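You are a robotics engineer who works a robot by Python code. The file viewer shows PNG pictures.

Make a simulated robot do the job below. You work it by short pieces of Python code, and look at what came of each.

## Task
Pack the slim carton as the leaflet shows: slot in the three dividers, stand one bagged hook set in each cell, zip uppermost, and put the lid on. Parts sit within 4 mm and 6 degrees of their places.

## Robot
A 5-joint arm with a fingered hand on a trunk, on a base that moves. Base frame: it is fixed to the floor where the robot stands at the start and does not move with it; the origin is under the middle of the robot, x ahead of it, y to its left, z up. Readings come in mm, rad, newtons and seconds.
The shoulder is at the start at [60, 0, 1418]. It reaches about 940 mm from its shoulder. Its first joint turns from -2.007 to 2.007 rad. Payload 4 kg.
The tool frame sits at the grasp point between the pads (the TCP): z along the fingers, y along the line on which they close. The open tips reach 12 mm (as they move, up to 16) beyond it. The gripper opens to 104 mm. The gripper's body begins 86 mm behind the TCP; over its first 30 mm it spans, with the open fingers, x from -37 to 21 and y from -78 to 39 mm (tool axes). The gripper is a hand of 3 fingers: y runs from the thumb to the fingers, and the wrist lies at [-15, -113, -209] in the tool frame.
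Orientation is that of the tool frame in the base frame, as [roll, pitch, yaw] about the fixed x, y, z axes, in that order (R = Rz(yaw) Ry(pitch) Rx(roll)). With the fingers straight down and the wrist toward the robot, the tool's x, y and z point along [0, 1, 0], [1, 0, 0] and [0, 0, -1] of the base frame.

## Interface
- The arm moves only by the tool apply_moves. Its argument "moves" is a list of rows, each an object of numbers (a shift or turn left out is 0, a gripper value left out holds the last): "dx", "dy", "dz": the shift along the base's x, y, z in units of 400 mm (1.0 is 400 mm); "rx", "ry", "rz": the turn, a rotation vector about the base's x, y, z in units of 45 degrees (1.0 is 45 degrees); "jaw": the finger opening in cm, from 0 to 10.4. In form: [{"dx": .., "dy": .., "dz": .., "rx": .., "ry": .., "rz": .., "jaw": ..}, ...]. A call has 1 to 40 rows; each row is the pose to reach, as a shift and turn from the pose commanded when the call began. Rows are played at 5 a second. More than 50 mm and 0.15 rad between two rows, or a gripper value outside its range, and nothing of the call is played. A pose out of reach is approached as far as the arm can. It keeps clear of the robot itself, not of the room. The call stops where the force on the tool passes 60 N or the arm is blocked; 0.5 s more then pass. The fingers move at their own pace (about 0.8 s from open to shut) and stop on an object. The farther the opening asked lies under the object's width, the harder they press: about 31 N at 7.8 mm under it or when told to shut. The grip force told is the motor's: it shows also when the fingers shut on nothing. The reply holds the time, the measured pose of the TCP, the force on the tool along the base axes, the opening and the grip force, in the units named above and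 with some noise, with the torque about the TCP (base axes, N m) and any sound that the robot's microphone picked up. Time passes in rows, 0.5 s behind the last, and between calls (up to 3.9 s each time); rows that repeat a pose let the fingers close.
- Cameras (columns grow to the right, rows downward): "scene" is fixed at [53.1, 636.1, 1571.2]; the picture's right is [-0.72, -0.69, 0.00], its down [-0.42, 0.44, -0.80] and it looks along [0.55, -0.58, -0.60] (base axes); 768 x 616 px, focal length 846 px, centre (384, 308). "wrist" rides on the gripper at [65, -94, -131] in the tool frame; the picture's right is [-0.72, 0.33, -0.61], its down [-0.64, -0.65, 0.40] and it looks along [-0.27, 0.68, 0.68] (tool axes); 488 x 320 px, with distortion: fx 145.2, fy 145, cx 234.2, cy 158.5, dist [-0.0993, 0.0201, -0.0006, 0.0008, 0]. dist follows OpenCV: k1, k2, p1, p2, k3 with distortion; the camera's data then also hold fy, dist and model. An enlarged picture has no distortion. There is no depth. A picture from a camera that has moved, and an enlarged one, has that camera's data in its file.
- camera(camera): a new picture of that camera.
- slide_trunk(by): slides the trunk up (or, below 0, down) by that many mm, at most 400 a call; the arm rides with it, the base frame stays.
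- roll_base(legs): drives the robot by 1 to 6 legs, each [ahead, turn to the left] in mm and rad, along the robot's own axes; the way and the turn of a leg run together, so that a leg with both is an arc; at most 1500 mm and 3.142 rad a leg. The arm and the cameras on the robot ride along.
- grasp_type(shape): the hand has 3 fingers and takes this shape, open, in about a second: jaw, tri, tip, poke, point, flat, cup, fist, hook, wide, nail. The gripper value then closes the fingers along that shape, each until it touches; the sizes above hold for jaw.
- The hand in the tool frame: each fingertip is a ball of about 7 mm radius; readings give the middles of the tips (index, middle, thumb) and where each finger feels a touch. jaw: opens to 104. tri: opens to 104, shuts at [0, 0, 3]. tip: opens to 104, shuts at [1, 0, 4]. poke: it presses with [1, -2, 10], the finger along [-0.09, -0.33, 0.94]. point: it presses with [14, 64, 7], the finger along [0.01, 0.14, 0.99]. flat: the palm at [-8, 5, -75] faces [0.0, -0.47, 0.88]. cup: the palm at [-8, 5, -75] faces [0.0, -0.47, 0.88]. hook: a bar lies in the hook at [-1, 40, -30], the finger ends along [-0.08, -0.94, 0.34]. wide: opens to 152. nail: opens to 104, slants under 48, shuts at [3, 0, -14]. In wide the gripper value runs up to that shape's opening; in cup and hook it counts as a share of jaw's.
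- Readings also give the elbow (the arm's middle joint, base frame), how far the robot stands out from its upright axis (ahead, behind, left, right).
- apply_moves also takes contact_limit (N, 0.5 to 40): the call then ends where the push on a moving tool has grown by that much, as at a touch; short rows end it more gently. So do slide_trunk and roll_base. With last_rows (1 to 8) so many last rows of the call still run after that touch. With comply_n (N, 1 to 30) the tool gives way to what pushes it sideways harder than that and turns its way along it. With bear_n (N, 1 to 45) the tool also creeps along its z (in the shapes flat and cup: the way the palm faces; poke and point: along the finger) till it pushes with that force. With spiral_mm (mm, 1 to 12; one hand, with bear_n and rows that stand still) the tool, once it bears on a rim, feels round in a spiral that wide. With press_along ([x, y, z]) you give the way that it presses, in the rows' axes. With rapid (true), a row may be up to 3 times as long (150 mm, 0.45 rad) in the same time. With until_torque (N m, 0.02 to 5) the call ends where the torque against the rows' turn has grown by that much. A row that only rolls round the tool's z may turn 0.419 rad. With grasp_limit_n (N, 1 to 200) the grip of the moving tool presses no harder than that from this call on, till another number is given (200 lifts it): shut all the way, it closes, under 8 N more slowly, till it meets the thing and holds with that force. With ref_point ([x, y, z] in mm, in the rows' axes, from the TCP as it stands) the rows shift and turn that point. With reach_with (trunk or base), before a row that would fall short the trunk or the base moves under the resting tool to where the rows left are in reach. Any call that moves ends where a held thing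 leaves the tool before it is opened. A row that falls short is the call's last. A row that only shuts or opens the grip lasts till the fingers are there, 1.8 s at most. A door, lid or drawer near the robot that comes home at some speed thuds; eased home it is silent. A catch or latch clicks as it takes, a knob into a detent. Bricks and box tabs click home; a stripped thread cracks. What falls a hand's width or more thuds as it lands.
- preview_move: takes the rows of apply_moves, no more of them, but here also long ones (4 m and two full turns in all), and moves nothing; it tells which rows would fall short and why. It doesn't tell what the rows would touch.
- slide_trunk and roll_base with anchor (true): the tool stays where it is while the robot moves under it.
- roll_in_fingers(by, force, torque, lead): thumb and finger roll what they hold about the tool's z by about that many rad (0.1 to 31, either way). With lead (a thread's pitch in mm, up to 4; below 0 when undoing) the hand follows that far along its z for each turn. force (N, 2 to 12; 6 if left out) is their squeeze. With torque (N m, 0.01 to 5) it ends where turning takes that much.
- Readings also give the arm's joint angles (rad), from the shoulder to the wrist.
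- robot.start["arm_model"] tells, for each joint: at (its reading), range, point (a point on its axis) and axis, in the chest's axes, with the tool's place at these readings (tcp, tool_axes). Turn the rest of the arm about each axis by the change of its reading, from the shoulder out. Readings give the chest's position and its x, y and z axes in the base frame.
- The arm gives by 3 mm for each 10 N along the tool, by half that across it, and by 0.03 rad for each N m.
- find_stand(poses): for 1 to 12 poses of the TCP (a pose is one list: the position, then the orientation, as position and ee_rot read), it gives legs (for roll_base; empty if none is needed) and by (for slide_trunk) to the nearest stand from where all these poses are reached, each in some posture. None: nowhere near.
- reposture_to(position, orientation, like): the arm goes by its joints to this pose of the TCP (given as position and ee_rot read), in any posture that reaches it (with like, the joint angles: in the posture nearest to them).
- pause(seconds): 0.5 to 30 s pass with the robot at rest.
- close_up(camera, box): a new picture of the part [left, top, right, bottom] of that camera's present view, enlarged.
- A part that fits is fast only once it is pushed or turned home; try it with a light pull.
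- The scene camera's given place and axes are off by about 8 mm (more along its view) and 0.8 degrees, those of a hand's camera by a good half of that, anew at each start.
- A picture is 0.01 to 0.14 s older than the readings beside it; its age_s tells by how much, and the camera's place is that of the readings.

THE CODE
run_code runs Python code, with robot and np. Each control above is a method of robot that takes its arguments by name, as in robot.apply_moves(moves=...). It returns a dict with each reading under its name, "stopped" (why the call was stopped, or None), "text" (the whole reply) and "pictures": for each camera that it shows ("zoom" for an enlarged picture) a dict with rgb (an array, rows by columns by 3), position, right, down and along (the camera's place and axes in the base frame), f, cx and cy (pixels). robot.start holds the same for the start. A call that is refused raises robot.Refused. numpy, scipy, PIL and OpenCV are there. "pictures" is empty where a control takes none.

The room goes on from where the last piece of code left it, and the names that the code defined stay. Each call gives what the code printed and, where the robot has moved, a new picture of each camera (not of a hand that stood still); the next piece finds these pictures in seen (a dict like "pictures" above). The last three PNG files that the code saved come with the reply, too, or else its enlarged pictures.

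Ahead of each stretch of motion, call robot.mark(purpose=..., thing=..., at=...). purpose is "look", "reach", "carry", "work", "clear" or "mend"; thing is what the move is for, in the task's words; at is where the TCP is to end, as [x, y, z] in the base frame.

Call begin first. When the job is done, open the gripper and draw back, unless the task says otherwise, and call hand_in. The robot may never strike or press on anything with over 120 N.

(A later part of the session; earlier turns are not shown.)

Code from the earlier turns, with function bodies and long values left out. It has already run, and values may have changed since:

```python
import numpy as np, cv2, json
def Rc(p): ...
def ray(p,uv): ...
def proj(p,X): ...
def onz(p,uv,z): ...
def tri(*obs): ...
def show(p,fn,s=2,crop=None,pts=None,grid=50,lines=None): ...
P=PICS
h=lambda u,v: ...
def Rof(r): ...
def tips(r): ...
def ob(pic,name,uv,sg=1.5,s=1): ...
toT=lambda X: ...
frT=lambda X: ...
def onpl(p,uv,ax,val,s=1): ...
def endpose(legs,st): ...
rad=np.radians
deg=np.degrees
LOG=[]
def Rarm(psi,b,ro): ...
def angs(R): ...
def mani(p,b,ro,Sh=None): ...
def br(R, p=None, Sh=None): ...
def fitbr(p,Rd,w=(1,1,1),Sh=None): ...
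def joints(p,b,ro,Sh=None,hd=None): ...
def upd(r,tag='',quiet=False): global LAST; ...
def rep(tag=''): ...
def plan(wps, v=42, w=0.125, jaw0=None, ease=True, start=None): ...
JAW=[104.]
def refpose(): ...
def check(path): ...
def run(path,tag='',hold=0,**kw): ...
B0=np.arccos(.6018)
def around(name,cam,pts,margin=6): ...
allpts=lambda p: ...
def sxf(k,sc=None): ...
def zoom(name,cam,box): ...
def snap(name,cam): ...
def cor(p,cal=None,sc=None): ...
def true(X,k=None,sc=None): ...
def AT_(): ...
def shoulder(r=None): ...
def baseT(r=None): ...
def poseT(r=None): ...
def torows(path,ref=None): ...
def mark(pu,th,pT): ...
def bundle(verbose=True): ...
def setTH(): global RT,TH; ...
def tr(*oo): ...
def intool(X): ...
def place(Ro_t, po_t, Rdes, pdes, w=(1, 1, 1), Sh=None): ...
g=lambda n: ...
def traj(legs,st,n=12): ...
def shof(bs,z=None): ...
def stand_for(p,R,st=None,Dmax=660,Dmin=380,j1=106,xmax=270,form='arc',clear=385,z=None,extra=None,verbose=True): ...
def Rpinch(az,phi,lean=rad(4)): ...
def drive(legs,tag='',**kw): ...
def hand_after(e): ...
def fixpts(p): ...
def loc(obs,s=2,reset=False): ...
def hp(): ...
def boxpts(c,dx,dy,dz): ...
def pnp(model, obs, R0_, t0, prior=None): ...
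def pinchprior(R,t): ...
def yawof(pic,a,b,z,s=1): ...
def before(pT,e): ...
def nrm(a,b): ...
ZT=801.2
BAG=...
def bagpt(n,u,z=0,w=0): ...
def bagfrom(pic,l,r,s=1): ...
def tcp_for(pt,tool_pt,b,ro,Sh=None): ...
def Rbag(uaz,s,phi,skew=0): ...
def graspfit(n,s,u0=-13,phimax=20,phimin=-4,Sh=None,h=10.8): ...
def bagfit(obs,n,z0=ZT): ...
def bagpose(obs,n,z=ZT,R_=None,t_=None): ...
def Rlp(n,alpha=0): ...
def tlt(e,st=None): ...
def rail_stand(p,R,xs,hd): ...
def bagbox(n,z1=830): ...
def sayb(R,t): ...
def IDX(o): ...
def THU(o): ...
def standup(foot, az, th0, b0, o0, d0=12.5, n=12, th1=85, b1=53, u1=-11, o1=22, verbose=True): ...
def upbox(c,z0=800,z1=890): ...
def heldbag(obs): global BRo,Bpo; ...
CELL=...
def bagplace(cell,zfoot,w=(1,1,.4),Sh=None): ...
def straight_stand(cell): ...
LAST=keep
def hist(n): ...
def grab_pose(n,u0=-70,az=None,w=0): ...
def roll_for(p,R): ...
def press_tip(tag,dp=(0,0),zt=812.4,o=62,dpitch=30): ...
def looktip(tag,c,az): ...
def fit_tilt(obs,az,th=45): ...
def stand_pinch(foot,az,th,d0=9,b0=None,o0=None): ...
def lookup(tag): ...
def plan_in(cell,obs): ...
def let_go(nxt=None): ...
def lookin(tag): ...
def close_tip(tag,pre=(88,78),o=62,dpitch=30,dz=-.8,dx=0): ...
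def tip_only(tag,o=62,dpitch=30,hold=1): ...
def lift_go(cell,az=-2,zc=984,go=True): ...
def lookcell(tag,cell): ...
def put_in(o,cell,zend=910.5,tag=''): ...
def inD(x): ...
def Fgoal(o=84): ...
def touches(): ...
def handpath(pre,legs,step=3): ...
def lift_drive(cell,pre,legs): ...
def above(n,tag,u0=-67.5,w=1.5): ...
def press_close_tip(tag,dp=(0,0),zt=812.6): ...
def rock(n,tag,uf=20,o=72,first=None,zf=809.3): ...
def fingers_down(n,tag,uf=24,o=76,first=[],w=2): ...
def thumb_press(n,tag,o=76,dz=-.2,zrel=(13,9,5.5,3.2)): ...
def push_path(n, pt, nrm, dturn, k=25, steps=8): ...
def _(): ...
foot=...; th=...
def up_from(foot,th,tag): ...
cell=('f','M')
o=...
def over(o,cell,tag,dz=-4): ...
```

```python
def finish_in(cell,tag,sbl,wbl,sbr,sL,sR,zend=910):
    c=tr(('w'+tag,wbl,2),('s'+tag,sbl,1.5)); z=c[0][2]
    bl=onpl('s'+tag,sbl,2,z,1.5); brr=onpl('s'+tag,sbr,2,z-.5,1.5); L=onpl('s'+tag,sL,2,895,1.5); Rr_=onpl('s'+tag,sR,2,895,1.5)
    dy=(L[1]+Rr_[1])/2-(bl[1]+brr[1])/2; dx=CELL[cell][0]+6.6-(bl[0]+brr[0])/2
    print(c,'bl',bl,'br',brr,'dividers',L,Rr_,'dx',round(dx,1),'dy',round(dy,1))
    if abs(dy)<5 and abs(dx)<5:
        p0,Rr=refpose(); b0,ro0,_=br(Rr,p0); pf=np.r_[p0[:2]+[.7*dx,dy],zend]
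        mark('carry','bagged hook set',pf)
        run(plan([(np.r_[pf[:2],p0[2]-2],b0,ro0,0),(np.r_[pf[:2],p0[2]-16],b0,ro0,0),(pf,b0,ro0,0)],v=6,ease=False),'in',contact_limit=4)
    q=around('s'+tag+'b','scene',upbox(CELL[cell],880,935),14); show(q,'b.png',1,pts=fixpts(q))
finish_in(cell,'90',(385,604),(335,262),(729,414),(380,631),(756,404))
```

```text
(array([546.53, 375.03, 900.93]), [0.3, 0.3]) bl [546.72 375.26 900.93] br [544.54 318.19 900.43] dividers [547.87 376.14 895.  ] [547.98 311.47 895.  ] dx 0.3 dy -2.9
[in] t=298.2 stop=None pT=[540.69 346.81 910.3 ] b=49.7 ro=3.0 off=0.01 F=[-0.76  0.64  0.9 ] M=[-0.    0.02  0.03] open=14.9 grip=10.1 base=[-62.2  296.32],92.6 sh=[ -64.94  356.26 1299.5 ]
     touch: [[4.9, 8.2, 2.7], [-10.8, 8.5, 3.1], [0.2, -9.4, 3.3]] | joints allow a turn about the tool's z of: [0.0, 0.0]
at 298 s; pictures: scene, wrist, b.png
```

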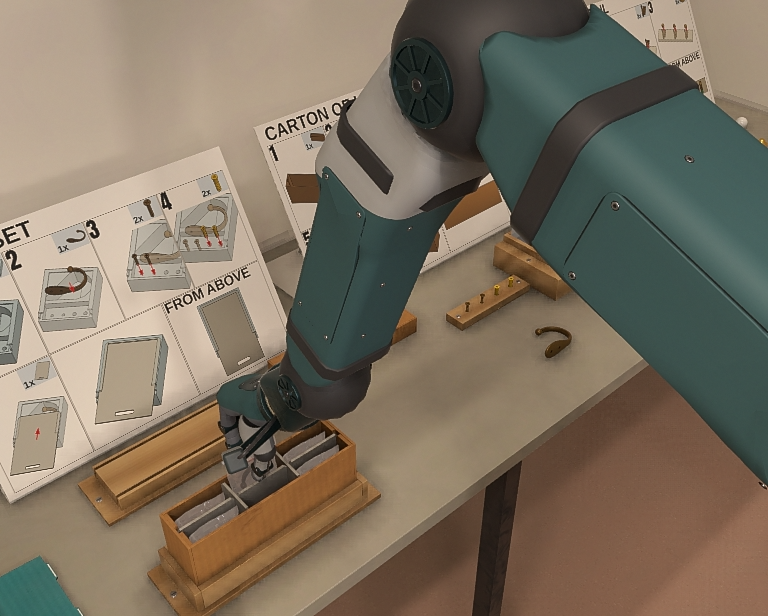

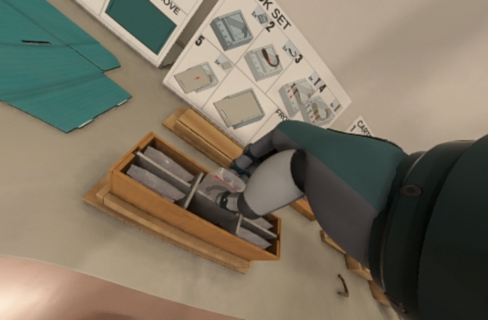

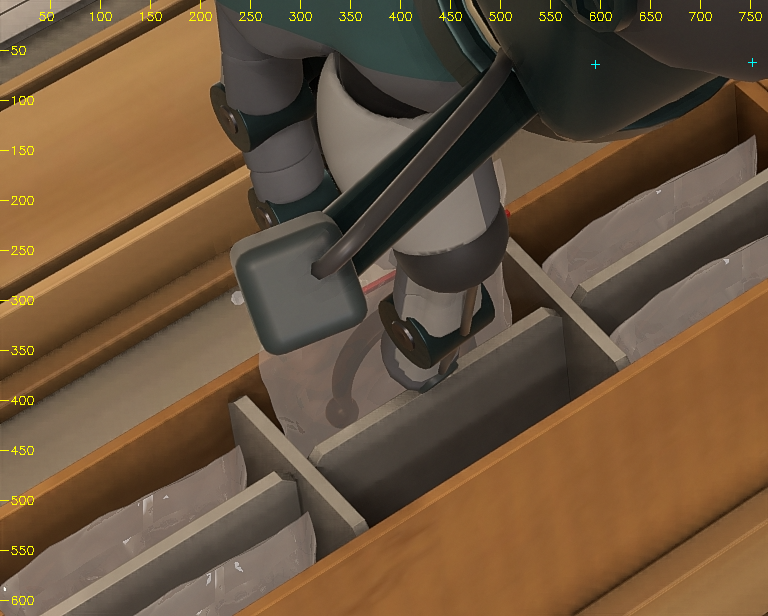

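```python
for tag,l in LOG:
    if 'poke' in l['text'] and 'shape: poke' in l['text']: print(tag,l['time'],[x for x in l['text'].split('\n') if x.startswith(('touch','fingertips','robot x'))])
def _():
    E=frT(np.array([[865,-454,810.]]))
    for k,q in P.items():
        if k[0]=='w' and 'stand' in q:
            try:
                uv=proj(cor(q),E)[0]; H,W=q['rgb'].shape[:2]; d=np.linalg.norm(E[0]-q['position'])
                if 0<uv[0]<W and 0<uv[1]<H and (E[0]-q['position'])@q['along']>0: print(k,uv.round(),round(q['f']/d,2),toT(q['position']).round())
            except Exception as ex: pass
_()
```

```text
poke 93.3 ['fingertips: [[1.3, 2.7, 2.1], [-9.1, -4.0, -46.0], [11.9, 2.3, -36.8]]', 'robot x, y, heading: [95.7, -358.8, 1.28]']
touch F 96.0 ['fingertips: [[1.8, 1.3, 2.4], [-9.0, -3.5, -46.6], [6.0, -2.6, -41.0]]', 'touch: [[1.5, -1.7, 8.2], -, -]', 'robot x, y, heading: [95.7, -358.8, 1.28]']
drag F 98.0 ['fingertips: [[2.5, 0.7, 3.1], [-9.0, -3.5, -46.6], [6.0, -2.6, -41.0]]', 'touch: [[2.1, -2.1, 6.8], -, -]', 'robot x, y, heading: [95.7, -358.8, 1.28]']
drag F 100.7 ['fingertips: [[2.3, 1.1, 2.3], [-9.0, -3.5, -46.6], [6.0, -2.6, -41.0]]', 'touch: [[1.5, -1.7, 7.3], -, -]', 'robot x, y, heading: [95.7, -358.8, 1.28]']
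up 102.6 ['fingertips: [[2.3, 1.1, 2.3], [-9.0, -3.5, -46.6], [6.0, -2.6, -41.0]]', 'robot x, y, heading: [95.7, -358.8, 1.28]']
w0 [292. 212.] 0.16 [ 191.  102. 1029.]
w0_hand [346. 204.] 0.35 [ 191.  102. 1029.]
w0_legs [421. 161.] 0.2 [ 191.  102. 1029.]
w1 [347. 253.] 0.15 [ 498.  418. 1107.]
w2 [365. 276.] 0.16 [ 626.  410. 1046.]
w4 [342. 235.] 0.14 [ 433.  408. 1109.]
w7 [456. 181.] 0.28 [ 564.  683. 1055.]
w8 [331. 314.] 0.18 [564. 431. 961.]
w11_full [201. 210.] 0.27 [ 445. -227. 1042.]
w11_E [242. 129.] 1.15 [ 445. -227. 1042.]
w11_F [389. 114.] 0.43 [ 445. -227. 1042.]
w11_h [227. 289.] 1.3 [ 445. -227. 1042.]
w15 [344. 196.] 0.22 [552. 553. 990.]
w17_full [196. 203.] 0.29 [ 459. -276. 1039.]
w17_F [348. 222.] 0.41 [ 459. -276. 1039.]
w21_top [298. 139.] 0.49 [ 431. -284.  995.]
w38 [468. 185.] 0.4 [357. 233. 909.]
w65f [228.  99.] 0.2 [ 560.  141. 1047.]
w85 [420. 250.] 0.24 [ 505.   62. 1020.]
w87 [456. 225.] 0.53 [443.  59. 909.]
at 298 s; pictures: none, as the robot has not moved
```

```python
def _():
    circ=frT(np.array([[845.6+76*np.cos(t),-474+76*np.sin(t),801] for t in np.linspace(0,2*np.pi,24)]))
    q=P['w11_E']; show(q,'a.png',2,pts=proj(cor(q),circ))
    q=P['w17_full']; show(q,'b.png',4,crop=(120,130,320,300),pts=proj(cor(q),circ))
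    q=zoom('s91','scene',[470,120,640,260]); show(q,'c.png',1.5,pts=proj(cor(q),circ))
_()
```

```text
at 298 s; pictures: a.png, b.png, c.png
```

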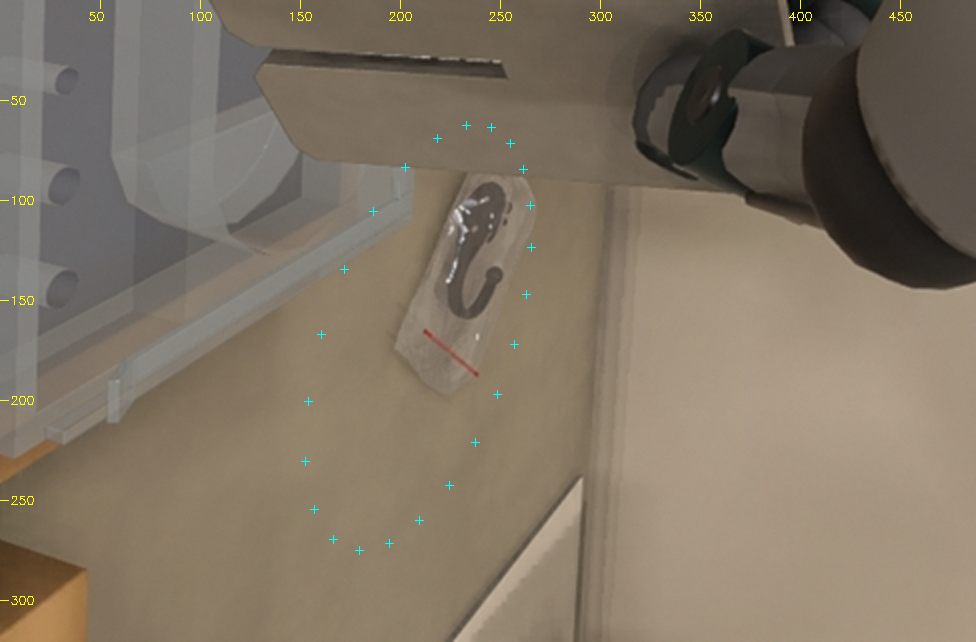

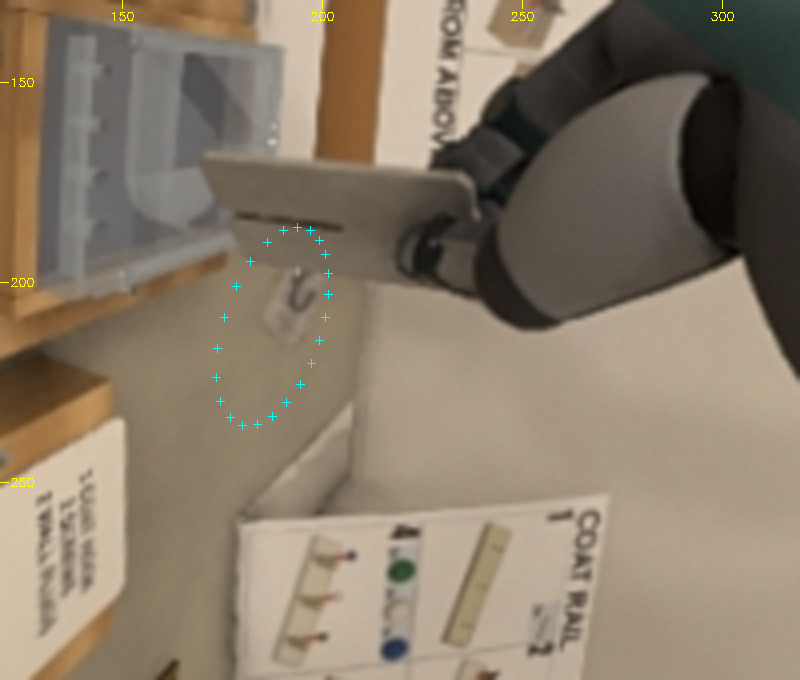

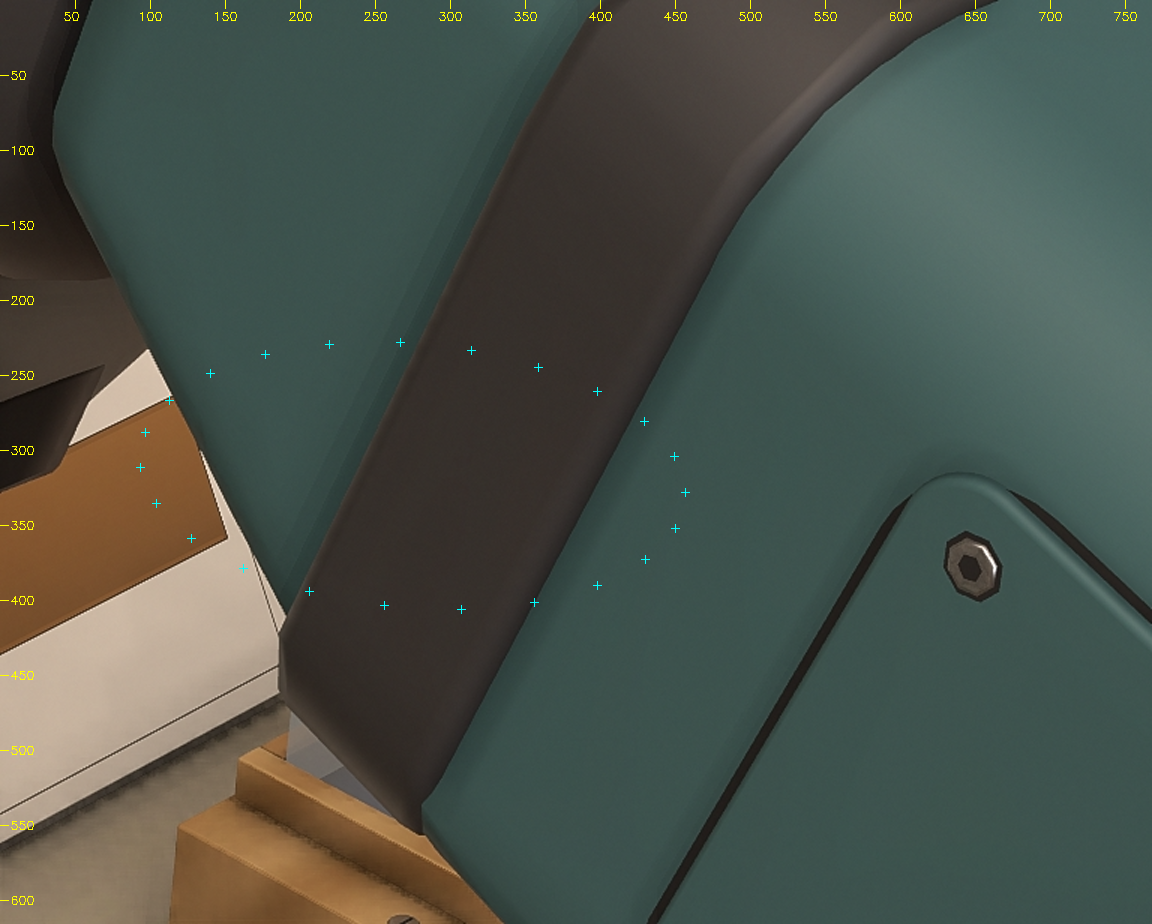

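```python
print('back edge',onpl('w11_E',(598,300),2,801,2),onpl('w11_E',(586,600),2,801,2),'rail strut',onpl('w11_E',(582,478),2,801,2))
def _():
    R=Rarm(0,B0+rad(2),0); p=np.array([826,-474,813.]); out=[]
    for form in ('2arc','turn+arc'):
        legs,en=stand_for(p,R,form=form,Dmin=540,Dmax=570,j1=102,xmax=300)
        if legs is None: continue
        pre=before(np.array([745,-470,945.]),en); print('   ',pre,handpath(pre,legs),shof(en),joints(np.array([915,-457,811.]),rad(48),0,shof(en),en[2])); out.append((legs,en,pre))
    return out
opts=_()
```

```text
back edge [ 999.13 -534.34  801.  ] [1005.99 -701.73  801.  ] rail strut [ 991.93 -625.49  801.  ]
2arc legs [(np.float64(-335.8), np.float64(27.3)), (np.float64(-564.3), np.float64(-17.9))] end [ 232.23 -547.75] 102.0 az 0.0 D 570 leg 395
    [456.38 289.42 945.  ] [[456.0, 289.0], [462.0, 268.0], [471.0, 247.0], [482.0, 227.0], [495.0, 209.0], [577.0, 47.0], [647.0, -121.0], [703.0, -293.0], [745.0, -470.0]] [ 219.75 -489.06 1299.5 ] (array([ 1.76,  1.5 ,  1.07, -0.16,  0.  ]), np.float64(634.6448777104251))
turn+arc legs [(0, np.float64(398.9)), (np.float64(-7957.5), np.float64(-406.7))] end [ 214.26 -548.81] 84.7 az 0.0 D 570 leg 385
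    [452.75 447.05 945.  ] [[453.0, 447.0], [-298.0, 778.0], [-498.0, -17.0], [320.0, -80.0], [244.0, 737.0], [24.0, -1808.0], [-2423.0, -1078.0], [-1212.0, 1172.0], [745.0, -470.0]] [ 219.75 -489.06 1299.5 ] (array([ 1.45,  1.5 ,  1.07, -0.16,  0.  ]), np.float64(634.6448821486033))
at 298 s; pictures: none, as the robot has not moved
```

```python
def _():
    legs,en,pre=opts[0]; p0=hp()
    let_go([(p0+[-6,-4,30],rad(50),0,42),(pre,rad(50),0,45)])
    lookin('92')
    mark('reach','bagged hook set',np.array([912,-457,812.]))
    drive(legs,'stand E')
    q=around('w93','wrist',bagbox('E',820),40); show(q,'c.png',2,pts=proj(cor(q),frT(np.array([bagpt('E',0,813.4,27),bagpt('E',0,813.4,-27)]))))
_()
```

```text
[let go] t=301.1 stop=None pT=[456.11 288.4  945.3 ] b=50.0 ro=0.0 off=-0.08 F=[-0.09 -0.11 -0.9 ] M=[-0.01 -0.    0.02] open=44.0 grip=0.1 base=[-62.2  296.32],92.6 sh=[ -64.94  356.26 1299.5 ]
     joints allow a turn about the tool's z of: [0.0, 0.0]
[stand E] t=306.2 stop=None pT=[ 750.97 -463.68  944.  ] b=50.0 ro=0.5 off=0.01 F=[0.39 0.13 0.7 ] M=[ 0.02  0.02 -0.03] open=44.0 grip=0.0 base=[ 237.55 -544.76],102.3 sh=[ 224.73 -486.14 1298.97]
at 306 s; pictures: scene, wrist, a.png, b.png, c.png
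```

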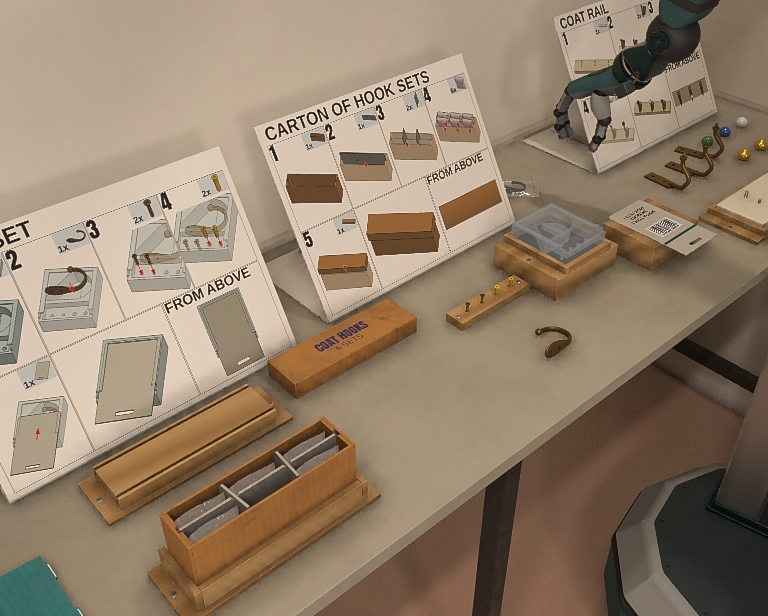

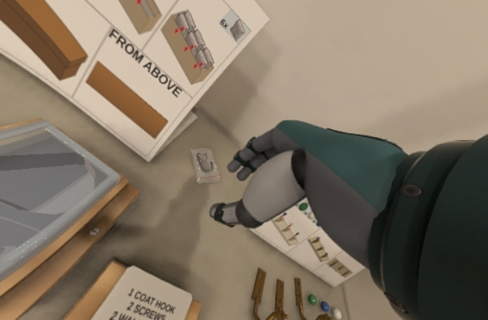

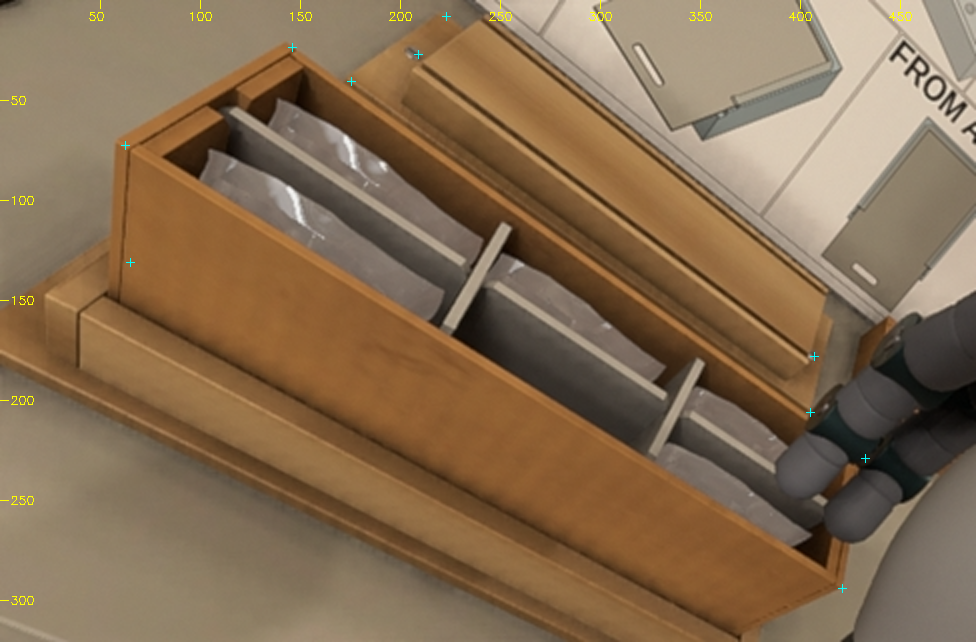

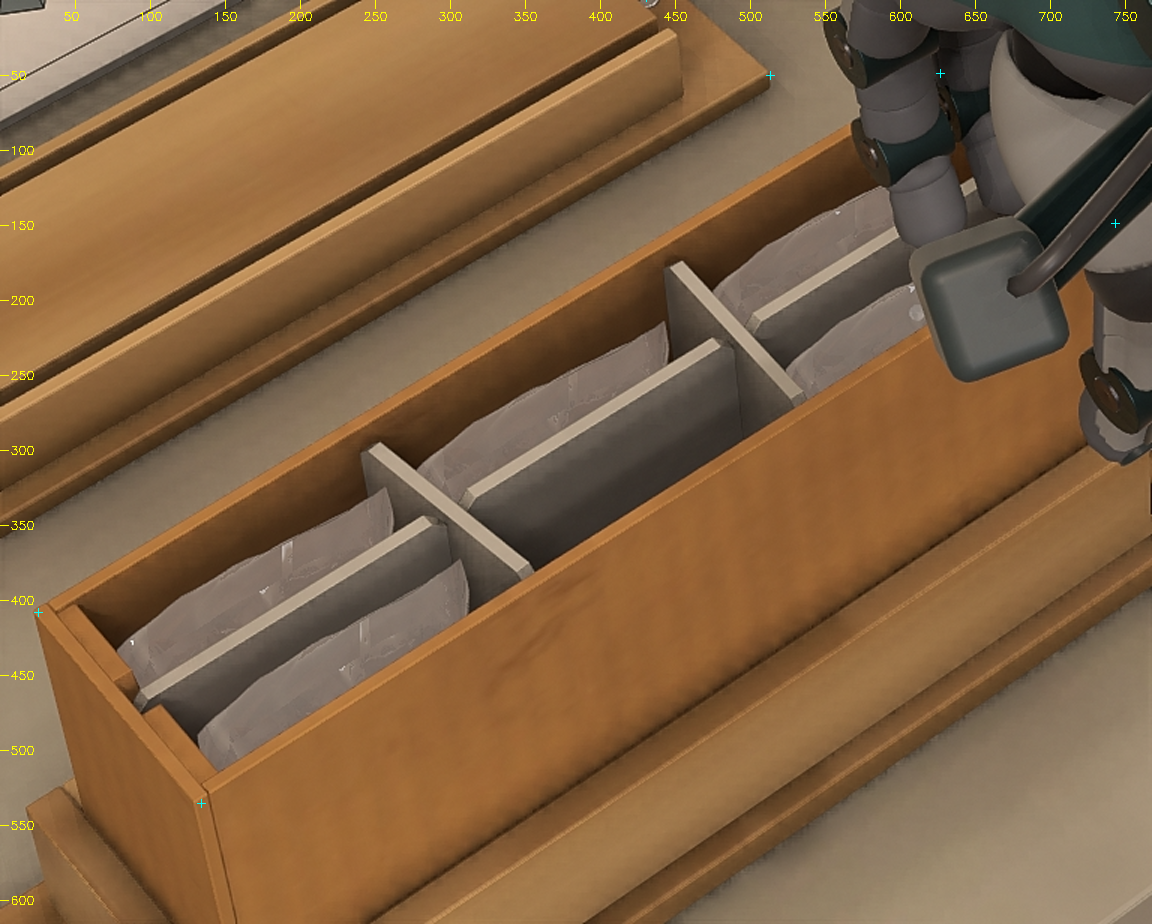

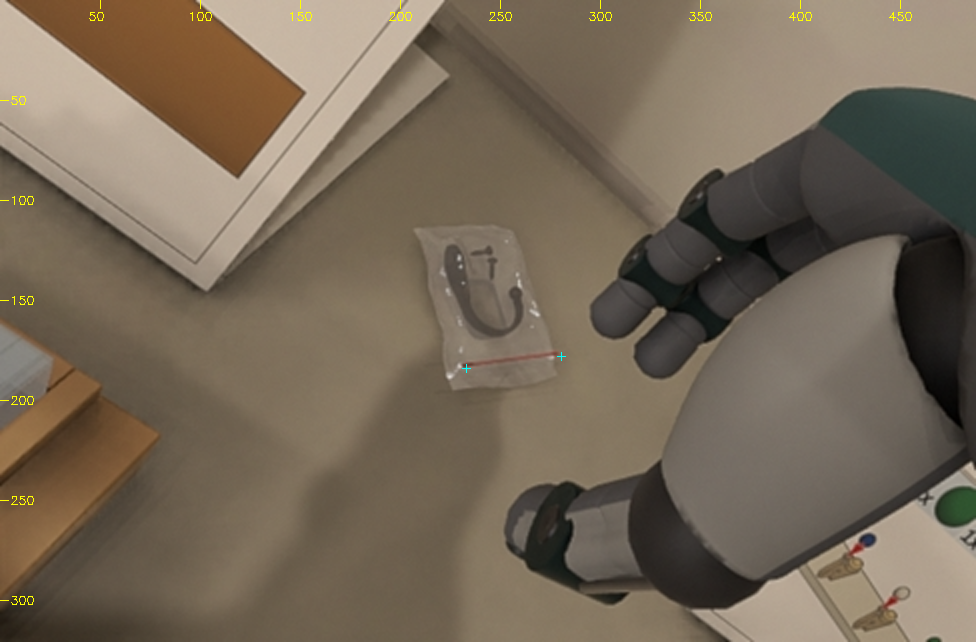

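```python
def _():
    q=around('s94','scene',frT(np.array([[x,y,z] for x in (497,555) for y in (300,390) for z in (890,898)])),2); show(q,'a.png',1.5)
    for nm,a,b in (('s73',(395,435),(526,576)),('s92',(380,443),(534,570))):
        A,B=onpl(nm,a,2,895,1.5),onpl(nm,b,2,895,1.5); print(nm,A,B,deg(np.arctan2(A[1]-B[1],A[0]-B[0])))
    bagfrom('w93',(561,353),(464,365),2); print([onpl('w93',uv,2,804.6,2) for uv in ((414,228),(513,229),(451,390),(556,377))])
    print('leaflet',onpl('w93',(207,291),2,801,2),onpl('w93',(448,75),2,801,2),'block',onpl('w93',(158,434),2,835,2))
    q=snap('w93f','wrist'); show(q,'b.png',2)
_()
```

```text
s73 [547.71 375.9  895.  ] [502.73 376.47 895.  ] -0.7235957172569115
s92 [547.93 379.14 895.  ] [502.92 374.56 895.  ] 5.814283854915134
zip (array([ 842.21, -478.06]), np.float64(-133.15816358211933)) len 54.8
[array([ 870.99, -404.68,  804.6 ]), array([ 914.25, -443.11,  804.6 ]), array([ 813.93, -462.37,  804.6 ]), array([ 855.63, -503.43,  804.6 ])]
leaflet [ 786.47 -364.32  801.  ] [ 977.71 -361.4   801.  ] block [ 725.62 -390.52  835.  ]
at 306 s; pictures: a.png, b.png
```

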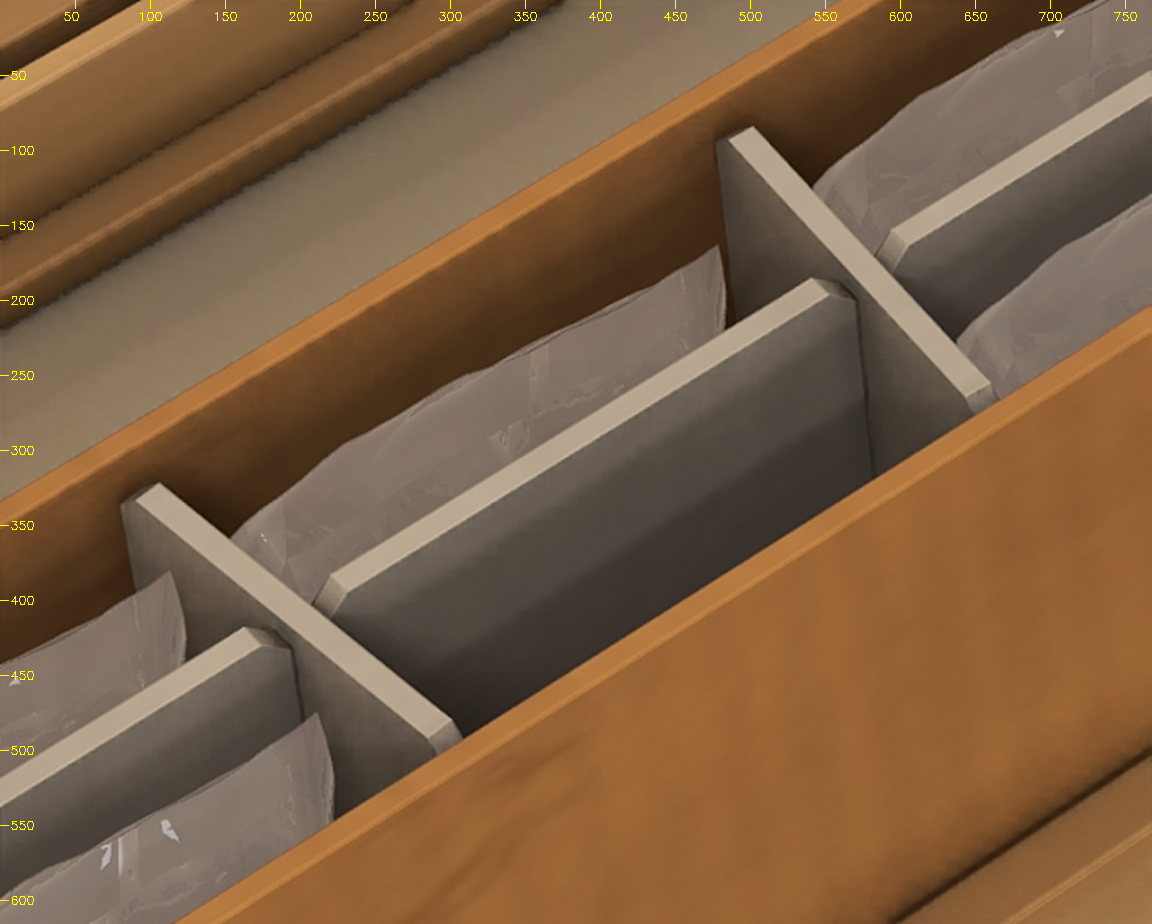

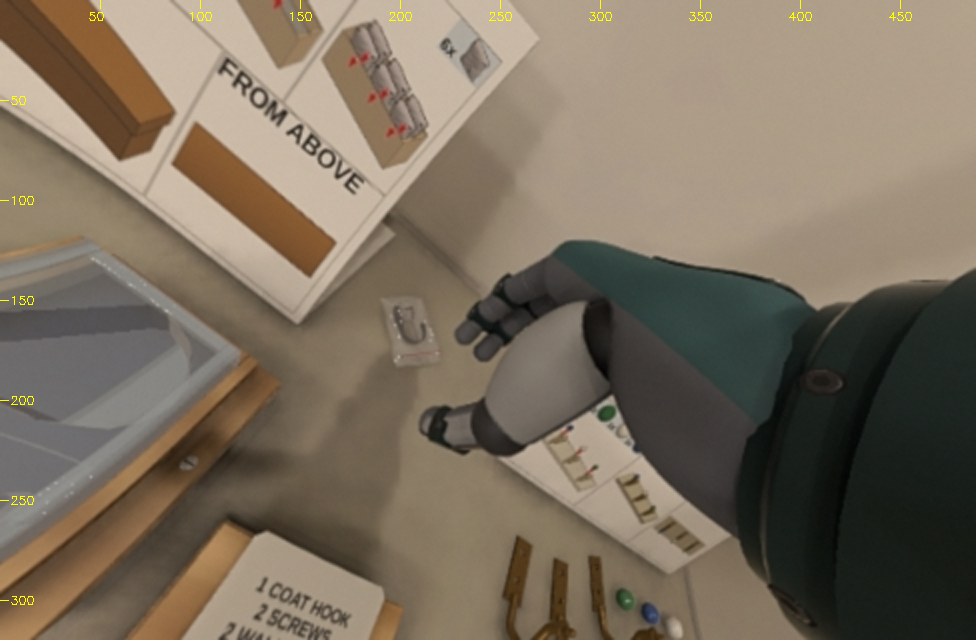

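```python
BAG['E']=(np.array([842.2,-478.1]),-133.2)
def simpush(n,pp,k,mu=.4):
    c,a=BAG[n]; a=rad(a); rot=lambda t:np.array([[np.cos(t),-np.sin(t)],[np.sin(t),np.cos(t)]]); cen=c+rot(a)@[-32,0]; us=[]
    X=np.concatenate([np.linspace(pp[i],pp[i+1],40)[1:] for i in range(len(pp)-1)]); prev=pp[0]
    for x in X:
        r=rot(-a)@(x-cen); v=rot(-a)@(x-prev); prev=x; pen=36.5-r[1]
        if pen<=0: continue
        r=np.array([r[0],29.5]); m=np.array([-r[1],r[0]]); M=np.eye(2)+np.outer(m,m)/k**2; f=np.linalg.solve(M,[v[0],-pen])
        if abs(f[0])>mu*-f[1]: f=np.array([np.sign(f[0])*mu,-1.]); f*=pen/-(M@f)[1]
        cen=cen+rot(a)@f; a+=m@f/k**2; us.append(r[0]-32)
    print('k',k,'end zip',(cen+rot(a)@[32,0]).round(),round(deg(a)),'u range',round(min(us)),round(max(us)))
ppE=push_path('E',(-63,29.5),(0,-1),133.2,k=31,steps=18); print(ppE.round())
for k in (22,26,31,36): simpush('E',ppE,k)
```

```text
end zip [ 843.81 -477.2 ] 0.4 push 72.1
[[ 912. -457.]
 [ 909. -448.]
 [ 904. -440.]
 [ 899. -433.]
 [ 893. -426.]
 [ 886. -420.]
 [ 878. -415.]
 [ 870. -411.]
 [ 861. -408.]
 [ 852. -406.]
 [ 843. -405.]
 [ 833. -406.]
 [ 824. -408.]
 [ 815. -411.]
 [ 807. -415.]
 [ 799. -420.]
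 [ 792. -426.]
 [ 786. -433.]
 [ 781. -441.]]
k 22 end zip [ 865. -449.] 20 u range -77 -56
k 26 end zip [ 853. -453.] 20 u range -64 -55
k 31 end zip [ 833. -468.] 11 u range -63 -47
k 36 end zip [ 818. -489.] -16 u range -63 -49
at 306 s; pictures: none, as the robot has not moved
```

```python
PK=np.array([1.8,1.3,2.4])
def run_nojaw(path,tag,**kw):
    rows=[{k:v for k,v in r.items() if k!='jaw'} for r in torows(path,refpose())]
    return upd(robot.apply_moves(moves=rows,**kw),tag)
def pokerows(pts,z=810.2,b=rad(48)):
    out=[]
    for x in pts:
        q=tcp_for(np.r_[x[:2],z],PK,b,0); out.append((q,mani(q,b,0)[0],0.,b,0.))
    return out
def _():
    b=rad(48); s=bagpt('E',-63,0,42)
    mark('reach','bagged hook set',np.r_[s[:2],812])
    upd(robot.grasp_type(shape='poke'),'poke')
    T=lambda x,z:(tcp_for(np.r_[x[:2],z],PK,b,0),b,0,0)
    path=plan([T(s+[-45,-6,0],880),T(s+[-2,0,0],835),T(s,810.4)],v=32); check(path)
    run_nojaw(path,'beside E')
    if LAST['stopped'] or 'touch' in LAST['text']: return
    mark('work','bagged hook set',np.r_[ppE[11],812])
    run_nojaw(pokerows(ppE[:12]),'turn E')
    q=around('w95','wrist',frT(np.array([[843+x,-477+y,805] for x in (-70,70) for y in (-60,85)])),4); show(q,'a.png',2,pts=proj(cor(q),true(tips(LAST))[:1]))
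    q=around('s95','scene',frT(np.array([[843+x,-477+y,805] for x in (-70,70) for y in (-60,85)])),4); show(q,'b.png',1,pts=proj(cor(q),true(tips(LAST))[:1]))
_()
```

```text
[poke] t=307.8 stop=None pT=[ 750.99 -463.88  944.  ] b=50.0 ro=0.6 off=-0.12 F=[ 0.3   0.03 -1.1 ] M=[-0.01 -0.    0.05] open=0.1 grip=0.0 base=[ 237.59 -545.16],102.4 sh=[ 224.73 -486.55 1299.  ]
rows 9 jmin [ 1.77  0.91  1.12 -0.46  0.  ] jmax [ 1.78  1.48  1.98 -0.18  0.01]
   preview: every row is in reach
fingertips at the last pose, as now bent (base frame): [[877.0, -540.0, 809.0], [865.0, -549.0, 854.0], [871.0, -528.0, 851.0]]
[beside E] t=310.5 stop=None pT=[ 913.19 -462.68  812.  ] b=47.9 ro=0.1 off=-0.11 F=[ 0.46 -0.66  1.3 ] M=[-0.02 -0.    0.  ] open=0.1 grip=0.1 base=[ 237.69 -545.15],102.4 sh=[ 224.83 -486.54 1299.  ]
     joints allow a turn about the tool's z of: [0.0, 0.0]
[turn E] t=313.3 stop=None pT=[ 833.1  -409.39  814.  ] b=47.8 ro=-0.2 off=0.07 F=[ 0.14 -0.49 -0.7 ] M=[-0.02 -0.02  0.03] open=0.1 grip=0.0 base=[ 237.5  -545.27],102.4 sh=[ 224.64 -486.66 1299.01]
     joints allow a turn about the tool's z of: [0.0, 0.0]
at 313 s; pictures: scene, wrist, a.png, b.png
```

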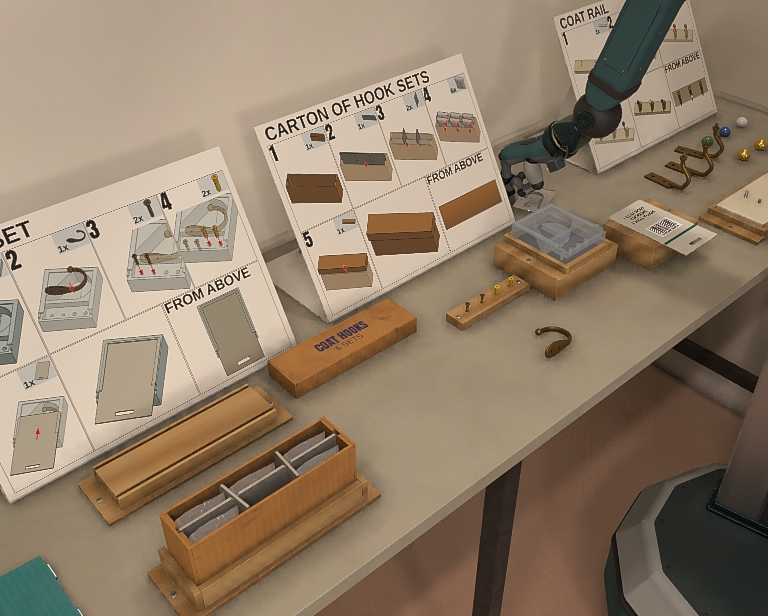

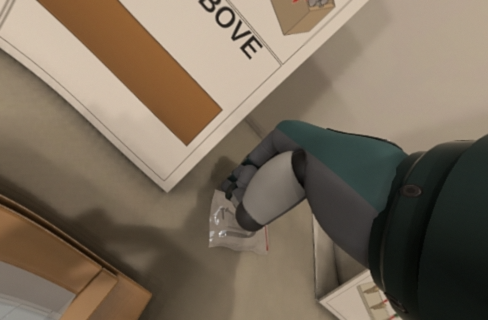

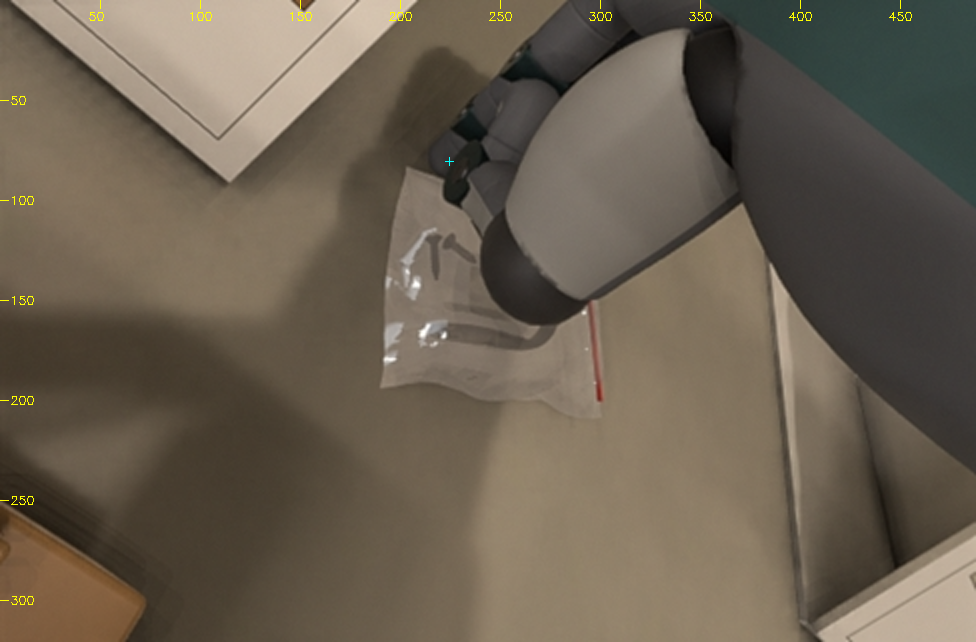

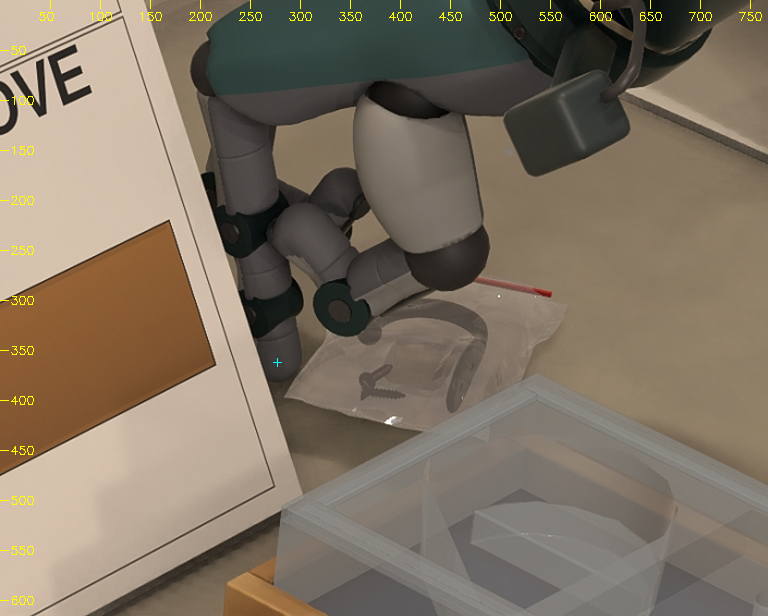

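```python
BAG['E']=(np.array([835.,-475.]),-65.)
BAG['E']=bagfit({'w95':(2,dict(bl=(407,166),br=(380,388),tr=(602,417),zr=(599,402),t1=(476,262),t2=(437,279)))},'E')
print(bagfit({'s95':(1,dict(bl=(285,398),ball=(370,333),zr=(552,294),tr=(567,303)))},'E'))
def tip_in_bag(n):
    p0,Rr=refpose(); x=(p0+Rr@PK)[:2]; c,a=BAG[n]; a=rad(a); d=x-c; return np.array([d@[np.cos(a),np.sin(a)],d@[-np.sin(a),np.cos(a)]]),x
uw,x0=tip_in_bag('E'); print(uw,x0)
pp2=push_path('E',(uw[0],29.5),(0,-1),-4-BAG['E'][1],k=33,steps=8); pp2=pp2-pp2[0]+x0; print(pp2.round())
```

```text
bag E [ 828.56 -476.59] -64.8 res [-0.2  0.3 -0.2  0.3 -1.1 -0.2  0.7  0.3  0.5 -0.3  0.4 -0.4]
bag E [ 829.04 -479.37] -64.1 res [-0.3  0.5  0.3 -0.5  0.2 -0.7 -0.3  0.7]
(array([ 829.04, -479.37]), np.float64(-64.06740729296429))
[-60.04  34.79] [ 834.41 -407.45]
end zip [ 824.54 -482.27] -3.6 push 41.2
[[ 834. -407.]
 [ 824. -408.]
 [ 814. -409.]
 [ 805. -412.]
 [ 795. -416.]
 [ 787. -421.]
 [ 779. -427.]
 [ 772. -434.]
 [ 766. -442.]]
at 313 s; pictures: none, as the robot has not moved
```

```python
def sweep(n,goal,tag,k=34,steps=8):
    uw,x0=tip_in_bag(n)
    pp=push_path(n,(uw[0],29.5),(0,-1),goal-BAG[n][1],k=k,steps=steps); pp=pp-pp[0]+x0
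    mark('work','bagged hook set',np.r_[pp[-1],812])
    run_nojaw(pokerows(pp[1:]),'turn E')
    q=around('w'+tag,'wrist',frT(np.array([[795+x,-482+y,805] for x in (-55,50) for y in (-45,50)])),4); show(q,'a.png',2,pts=proj(cor(q),true(tips(LAST))[:1]))
    q=around('s'+tag,'scene',frT(np.array([[795+x,-482+y,805] for x in (-55,50) for y in (-45,50)])),14); show(q,'b.png',1,pts=proj(cor(q),true(tips(LAST))[:1]))
BAG['E']=(np.array([828.6,-476.6]),-64.8)
sweep('E',0,'96')
```

```text
end zip [ 823.22 -484.86] 0.4 push 46.5
[turn E] t=315.3 stop=None pT=[ 760.27 -450.43  813.2 ] b=48.3 ro=0.0 off=0.15 F=[ 0.13 -0.39  0.1 ] M=[-0.02 -0.01 -0.01] open=0.1 grip=0.0 base=[ 237.68 -545.05],102.4 sh=[ 224.82 -486.44 1298.99]
     joints allow a turn about the tool's z of: [0.0, 0.0]
at 315 s; pictures: scene, wrist, a.png, b.png
```

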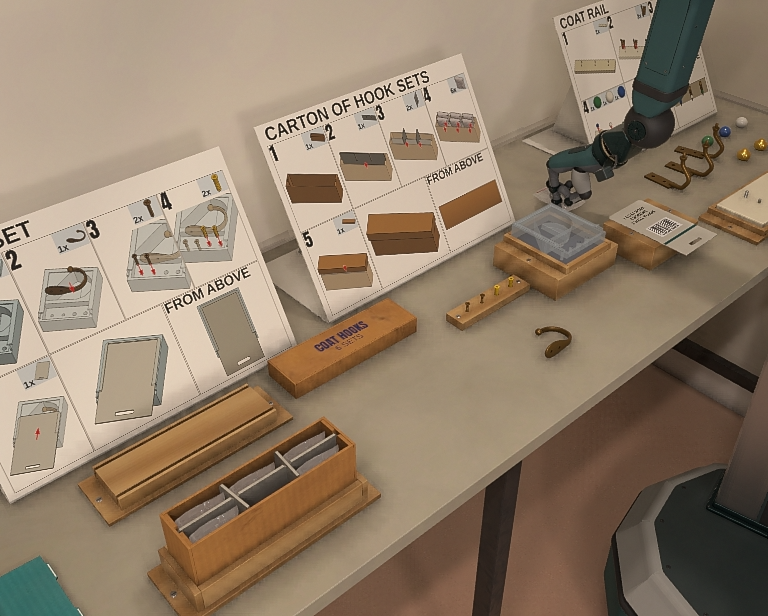

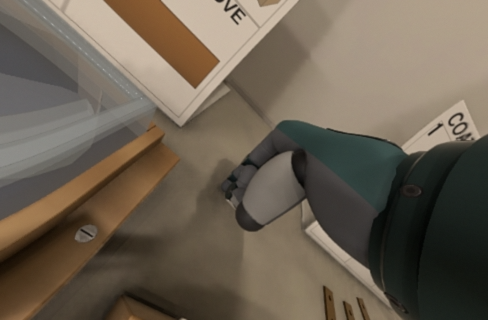

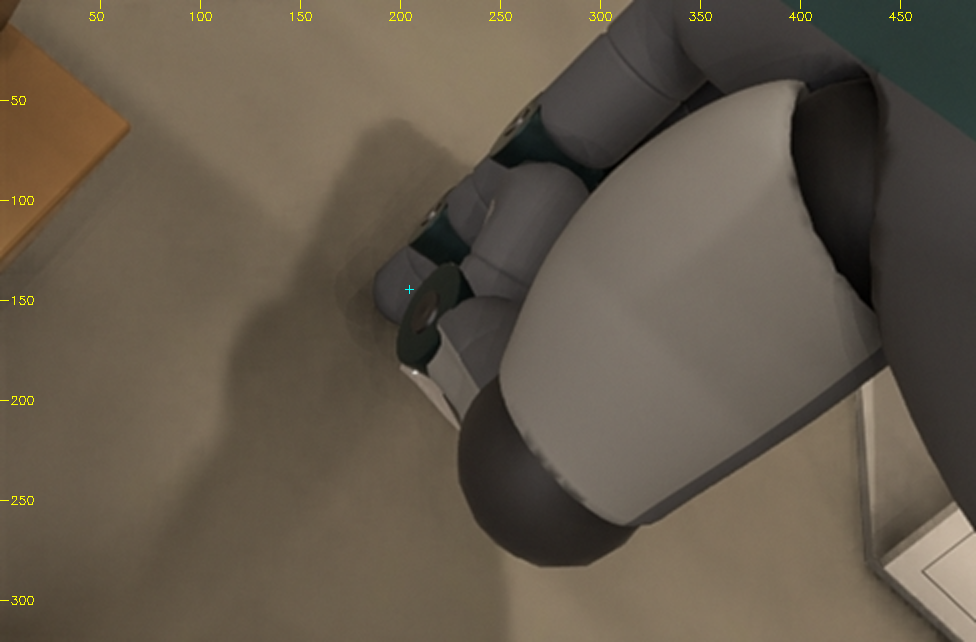

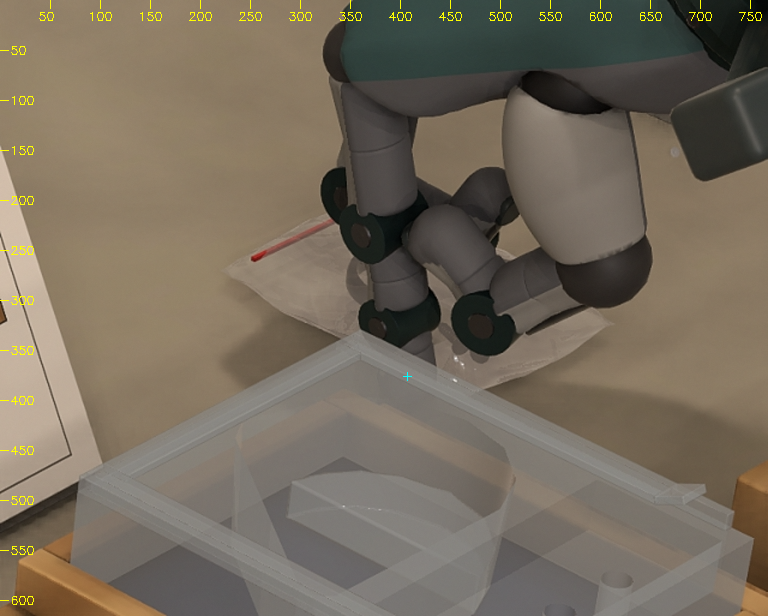

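```python
BAG['E']=(np.array([823.,-484.]),0.)
c_,a_=bagfit({'s96':(1,dict(zl=(252,259),tl=(226,270),br=(616,322)))},'E')
def _():
    a,b=onpl('s96',(252,259),2,813.4,1),onpl('s96',(332,222),2,813.4,1); w=a-b; print('zip dir',deg(np.arctan2(-w[0],w[1])))
    a,b=onpl('w96',(399,366),2,804.6,2),onpl('w96',(459,430),2,804.6,2); w=a-b; print('foot dir',deg(np.arctan2(-w[0],w[1])),a)
_()
```

```text
bag E [ 819.57 -488.26] -0.5 res [ 1.  -0.6 -1.3  0.3  0.3  0.2]
zip dir -2.155282449675937
foot dir -8.313640610922597 [ 748.97 -456.11  804.6 ]
at 315 s; pictures: none, as the robot has not moved
```

```python
BAG['E']=(np.array([819.5,-486.5]),-1.)
def _():
    b=B0+rad(2.2); p=tcp_for(bagpt('E',-67.5,ZT+9,3),THU(77),b,0); p0,Rr=refpose(); b0=br(Rr,p0)[0]
    mark('reach','bagged hook set',p)
    run_nojaw(plan([(p0+[0,4,8],b0,0,0),(p0+[8,0,32],rad(50),0,0),(np.r_[p[:2],872],b,0,0)],v=25),'off E')
    upd(robot.grasp_type(shape='jaw'),'jaw'); JAW[0]=104
    q=around('w97','wrist',bagbox('E',820),12); show(q,'a.png',2,pts=proj(cor(q),frT(np.array([bagpt('E',0,813.4,27),bagpt('E',0,813.4,-27)]))))
    q=around('s97','scene',bagbox('E',830),12); show(q,'b.png',1.5,pts=proj(cor(q),np.r_[true(tips(LAST)),frT(np.array([bagpt('E',0,813.4,27),bagpt('E',0,813.4,-27)]))]))
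_()
```

```text
[off E] t=316.9 stop=None pT=[ 798.39 -483.86  869.7 ] b=55.3 ro=0.0 off=0.06 F=[-0.49 -0.14 -0.3 ] M=[-0.02  0.01  0.01] open=0.1 grip=0.0 base=[ 237.6  -545.26],102.4 sh=[ 224.74 -486.65 1299.01]
     joints allow a turn about the tool's z of: [0.0, 0.0]
[jaw] t=317.8 stop=None pT=[ 798.31 -484.07  869.6 ] b=55.3 ro=-0.0 off=0.02 F=[ 0.21 -0.08  0.  ] M=[-0.03 -0.   -0.04] open=97.0 grip=0.1 base=[ 237.69 -545.15],102.4 sh=[ 224.83 -486.54 1299.  ]
at 319 s; pictures: scene, wrist, a.png, b.png
```

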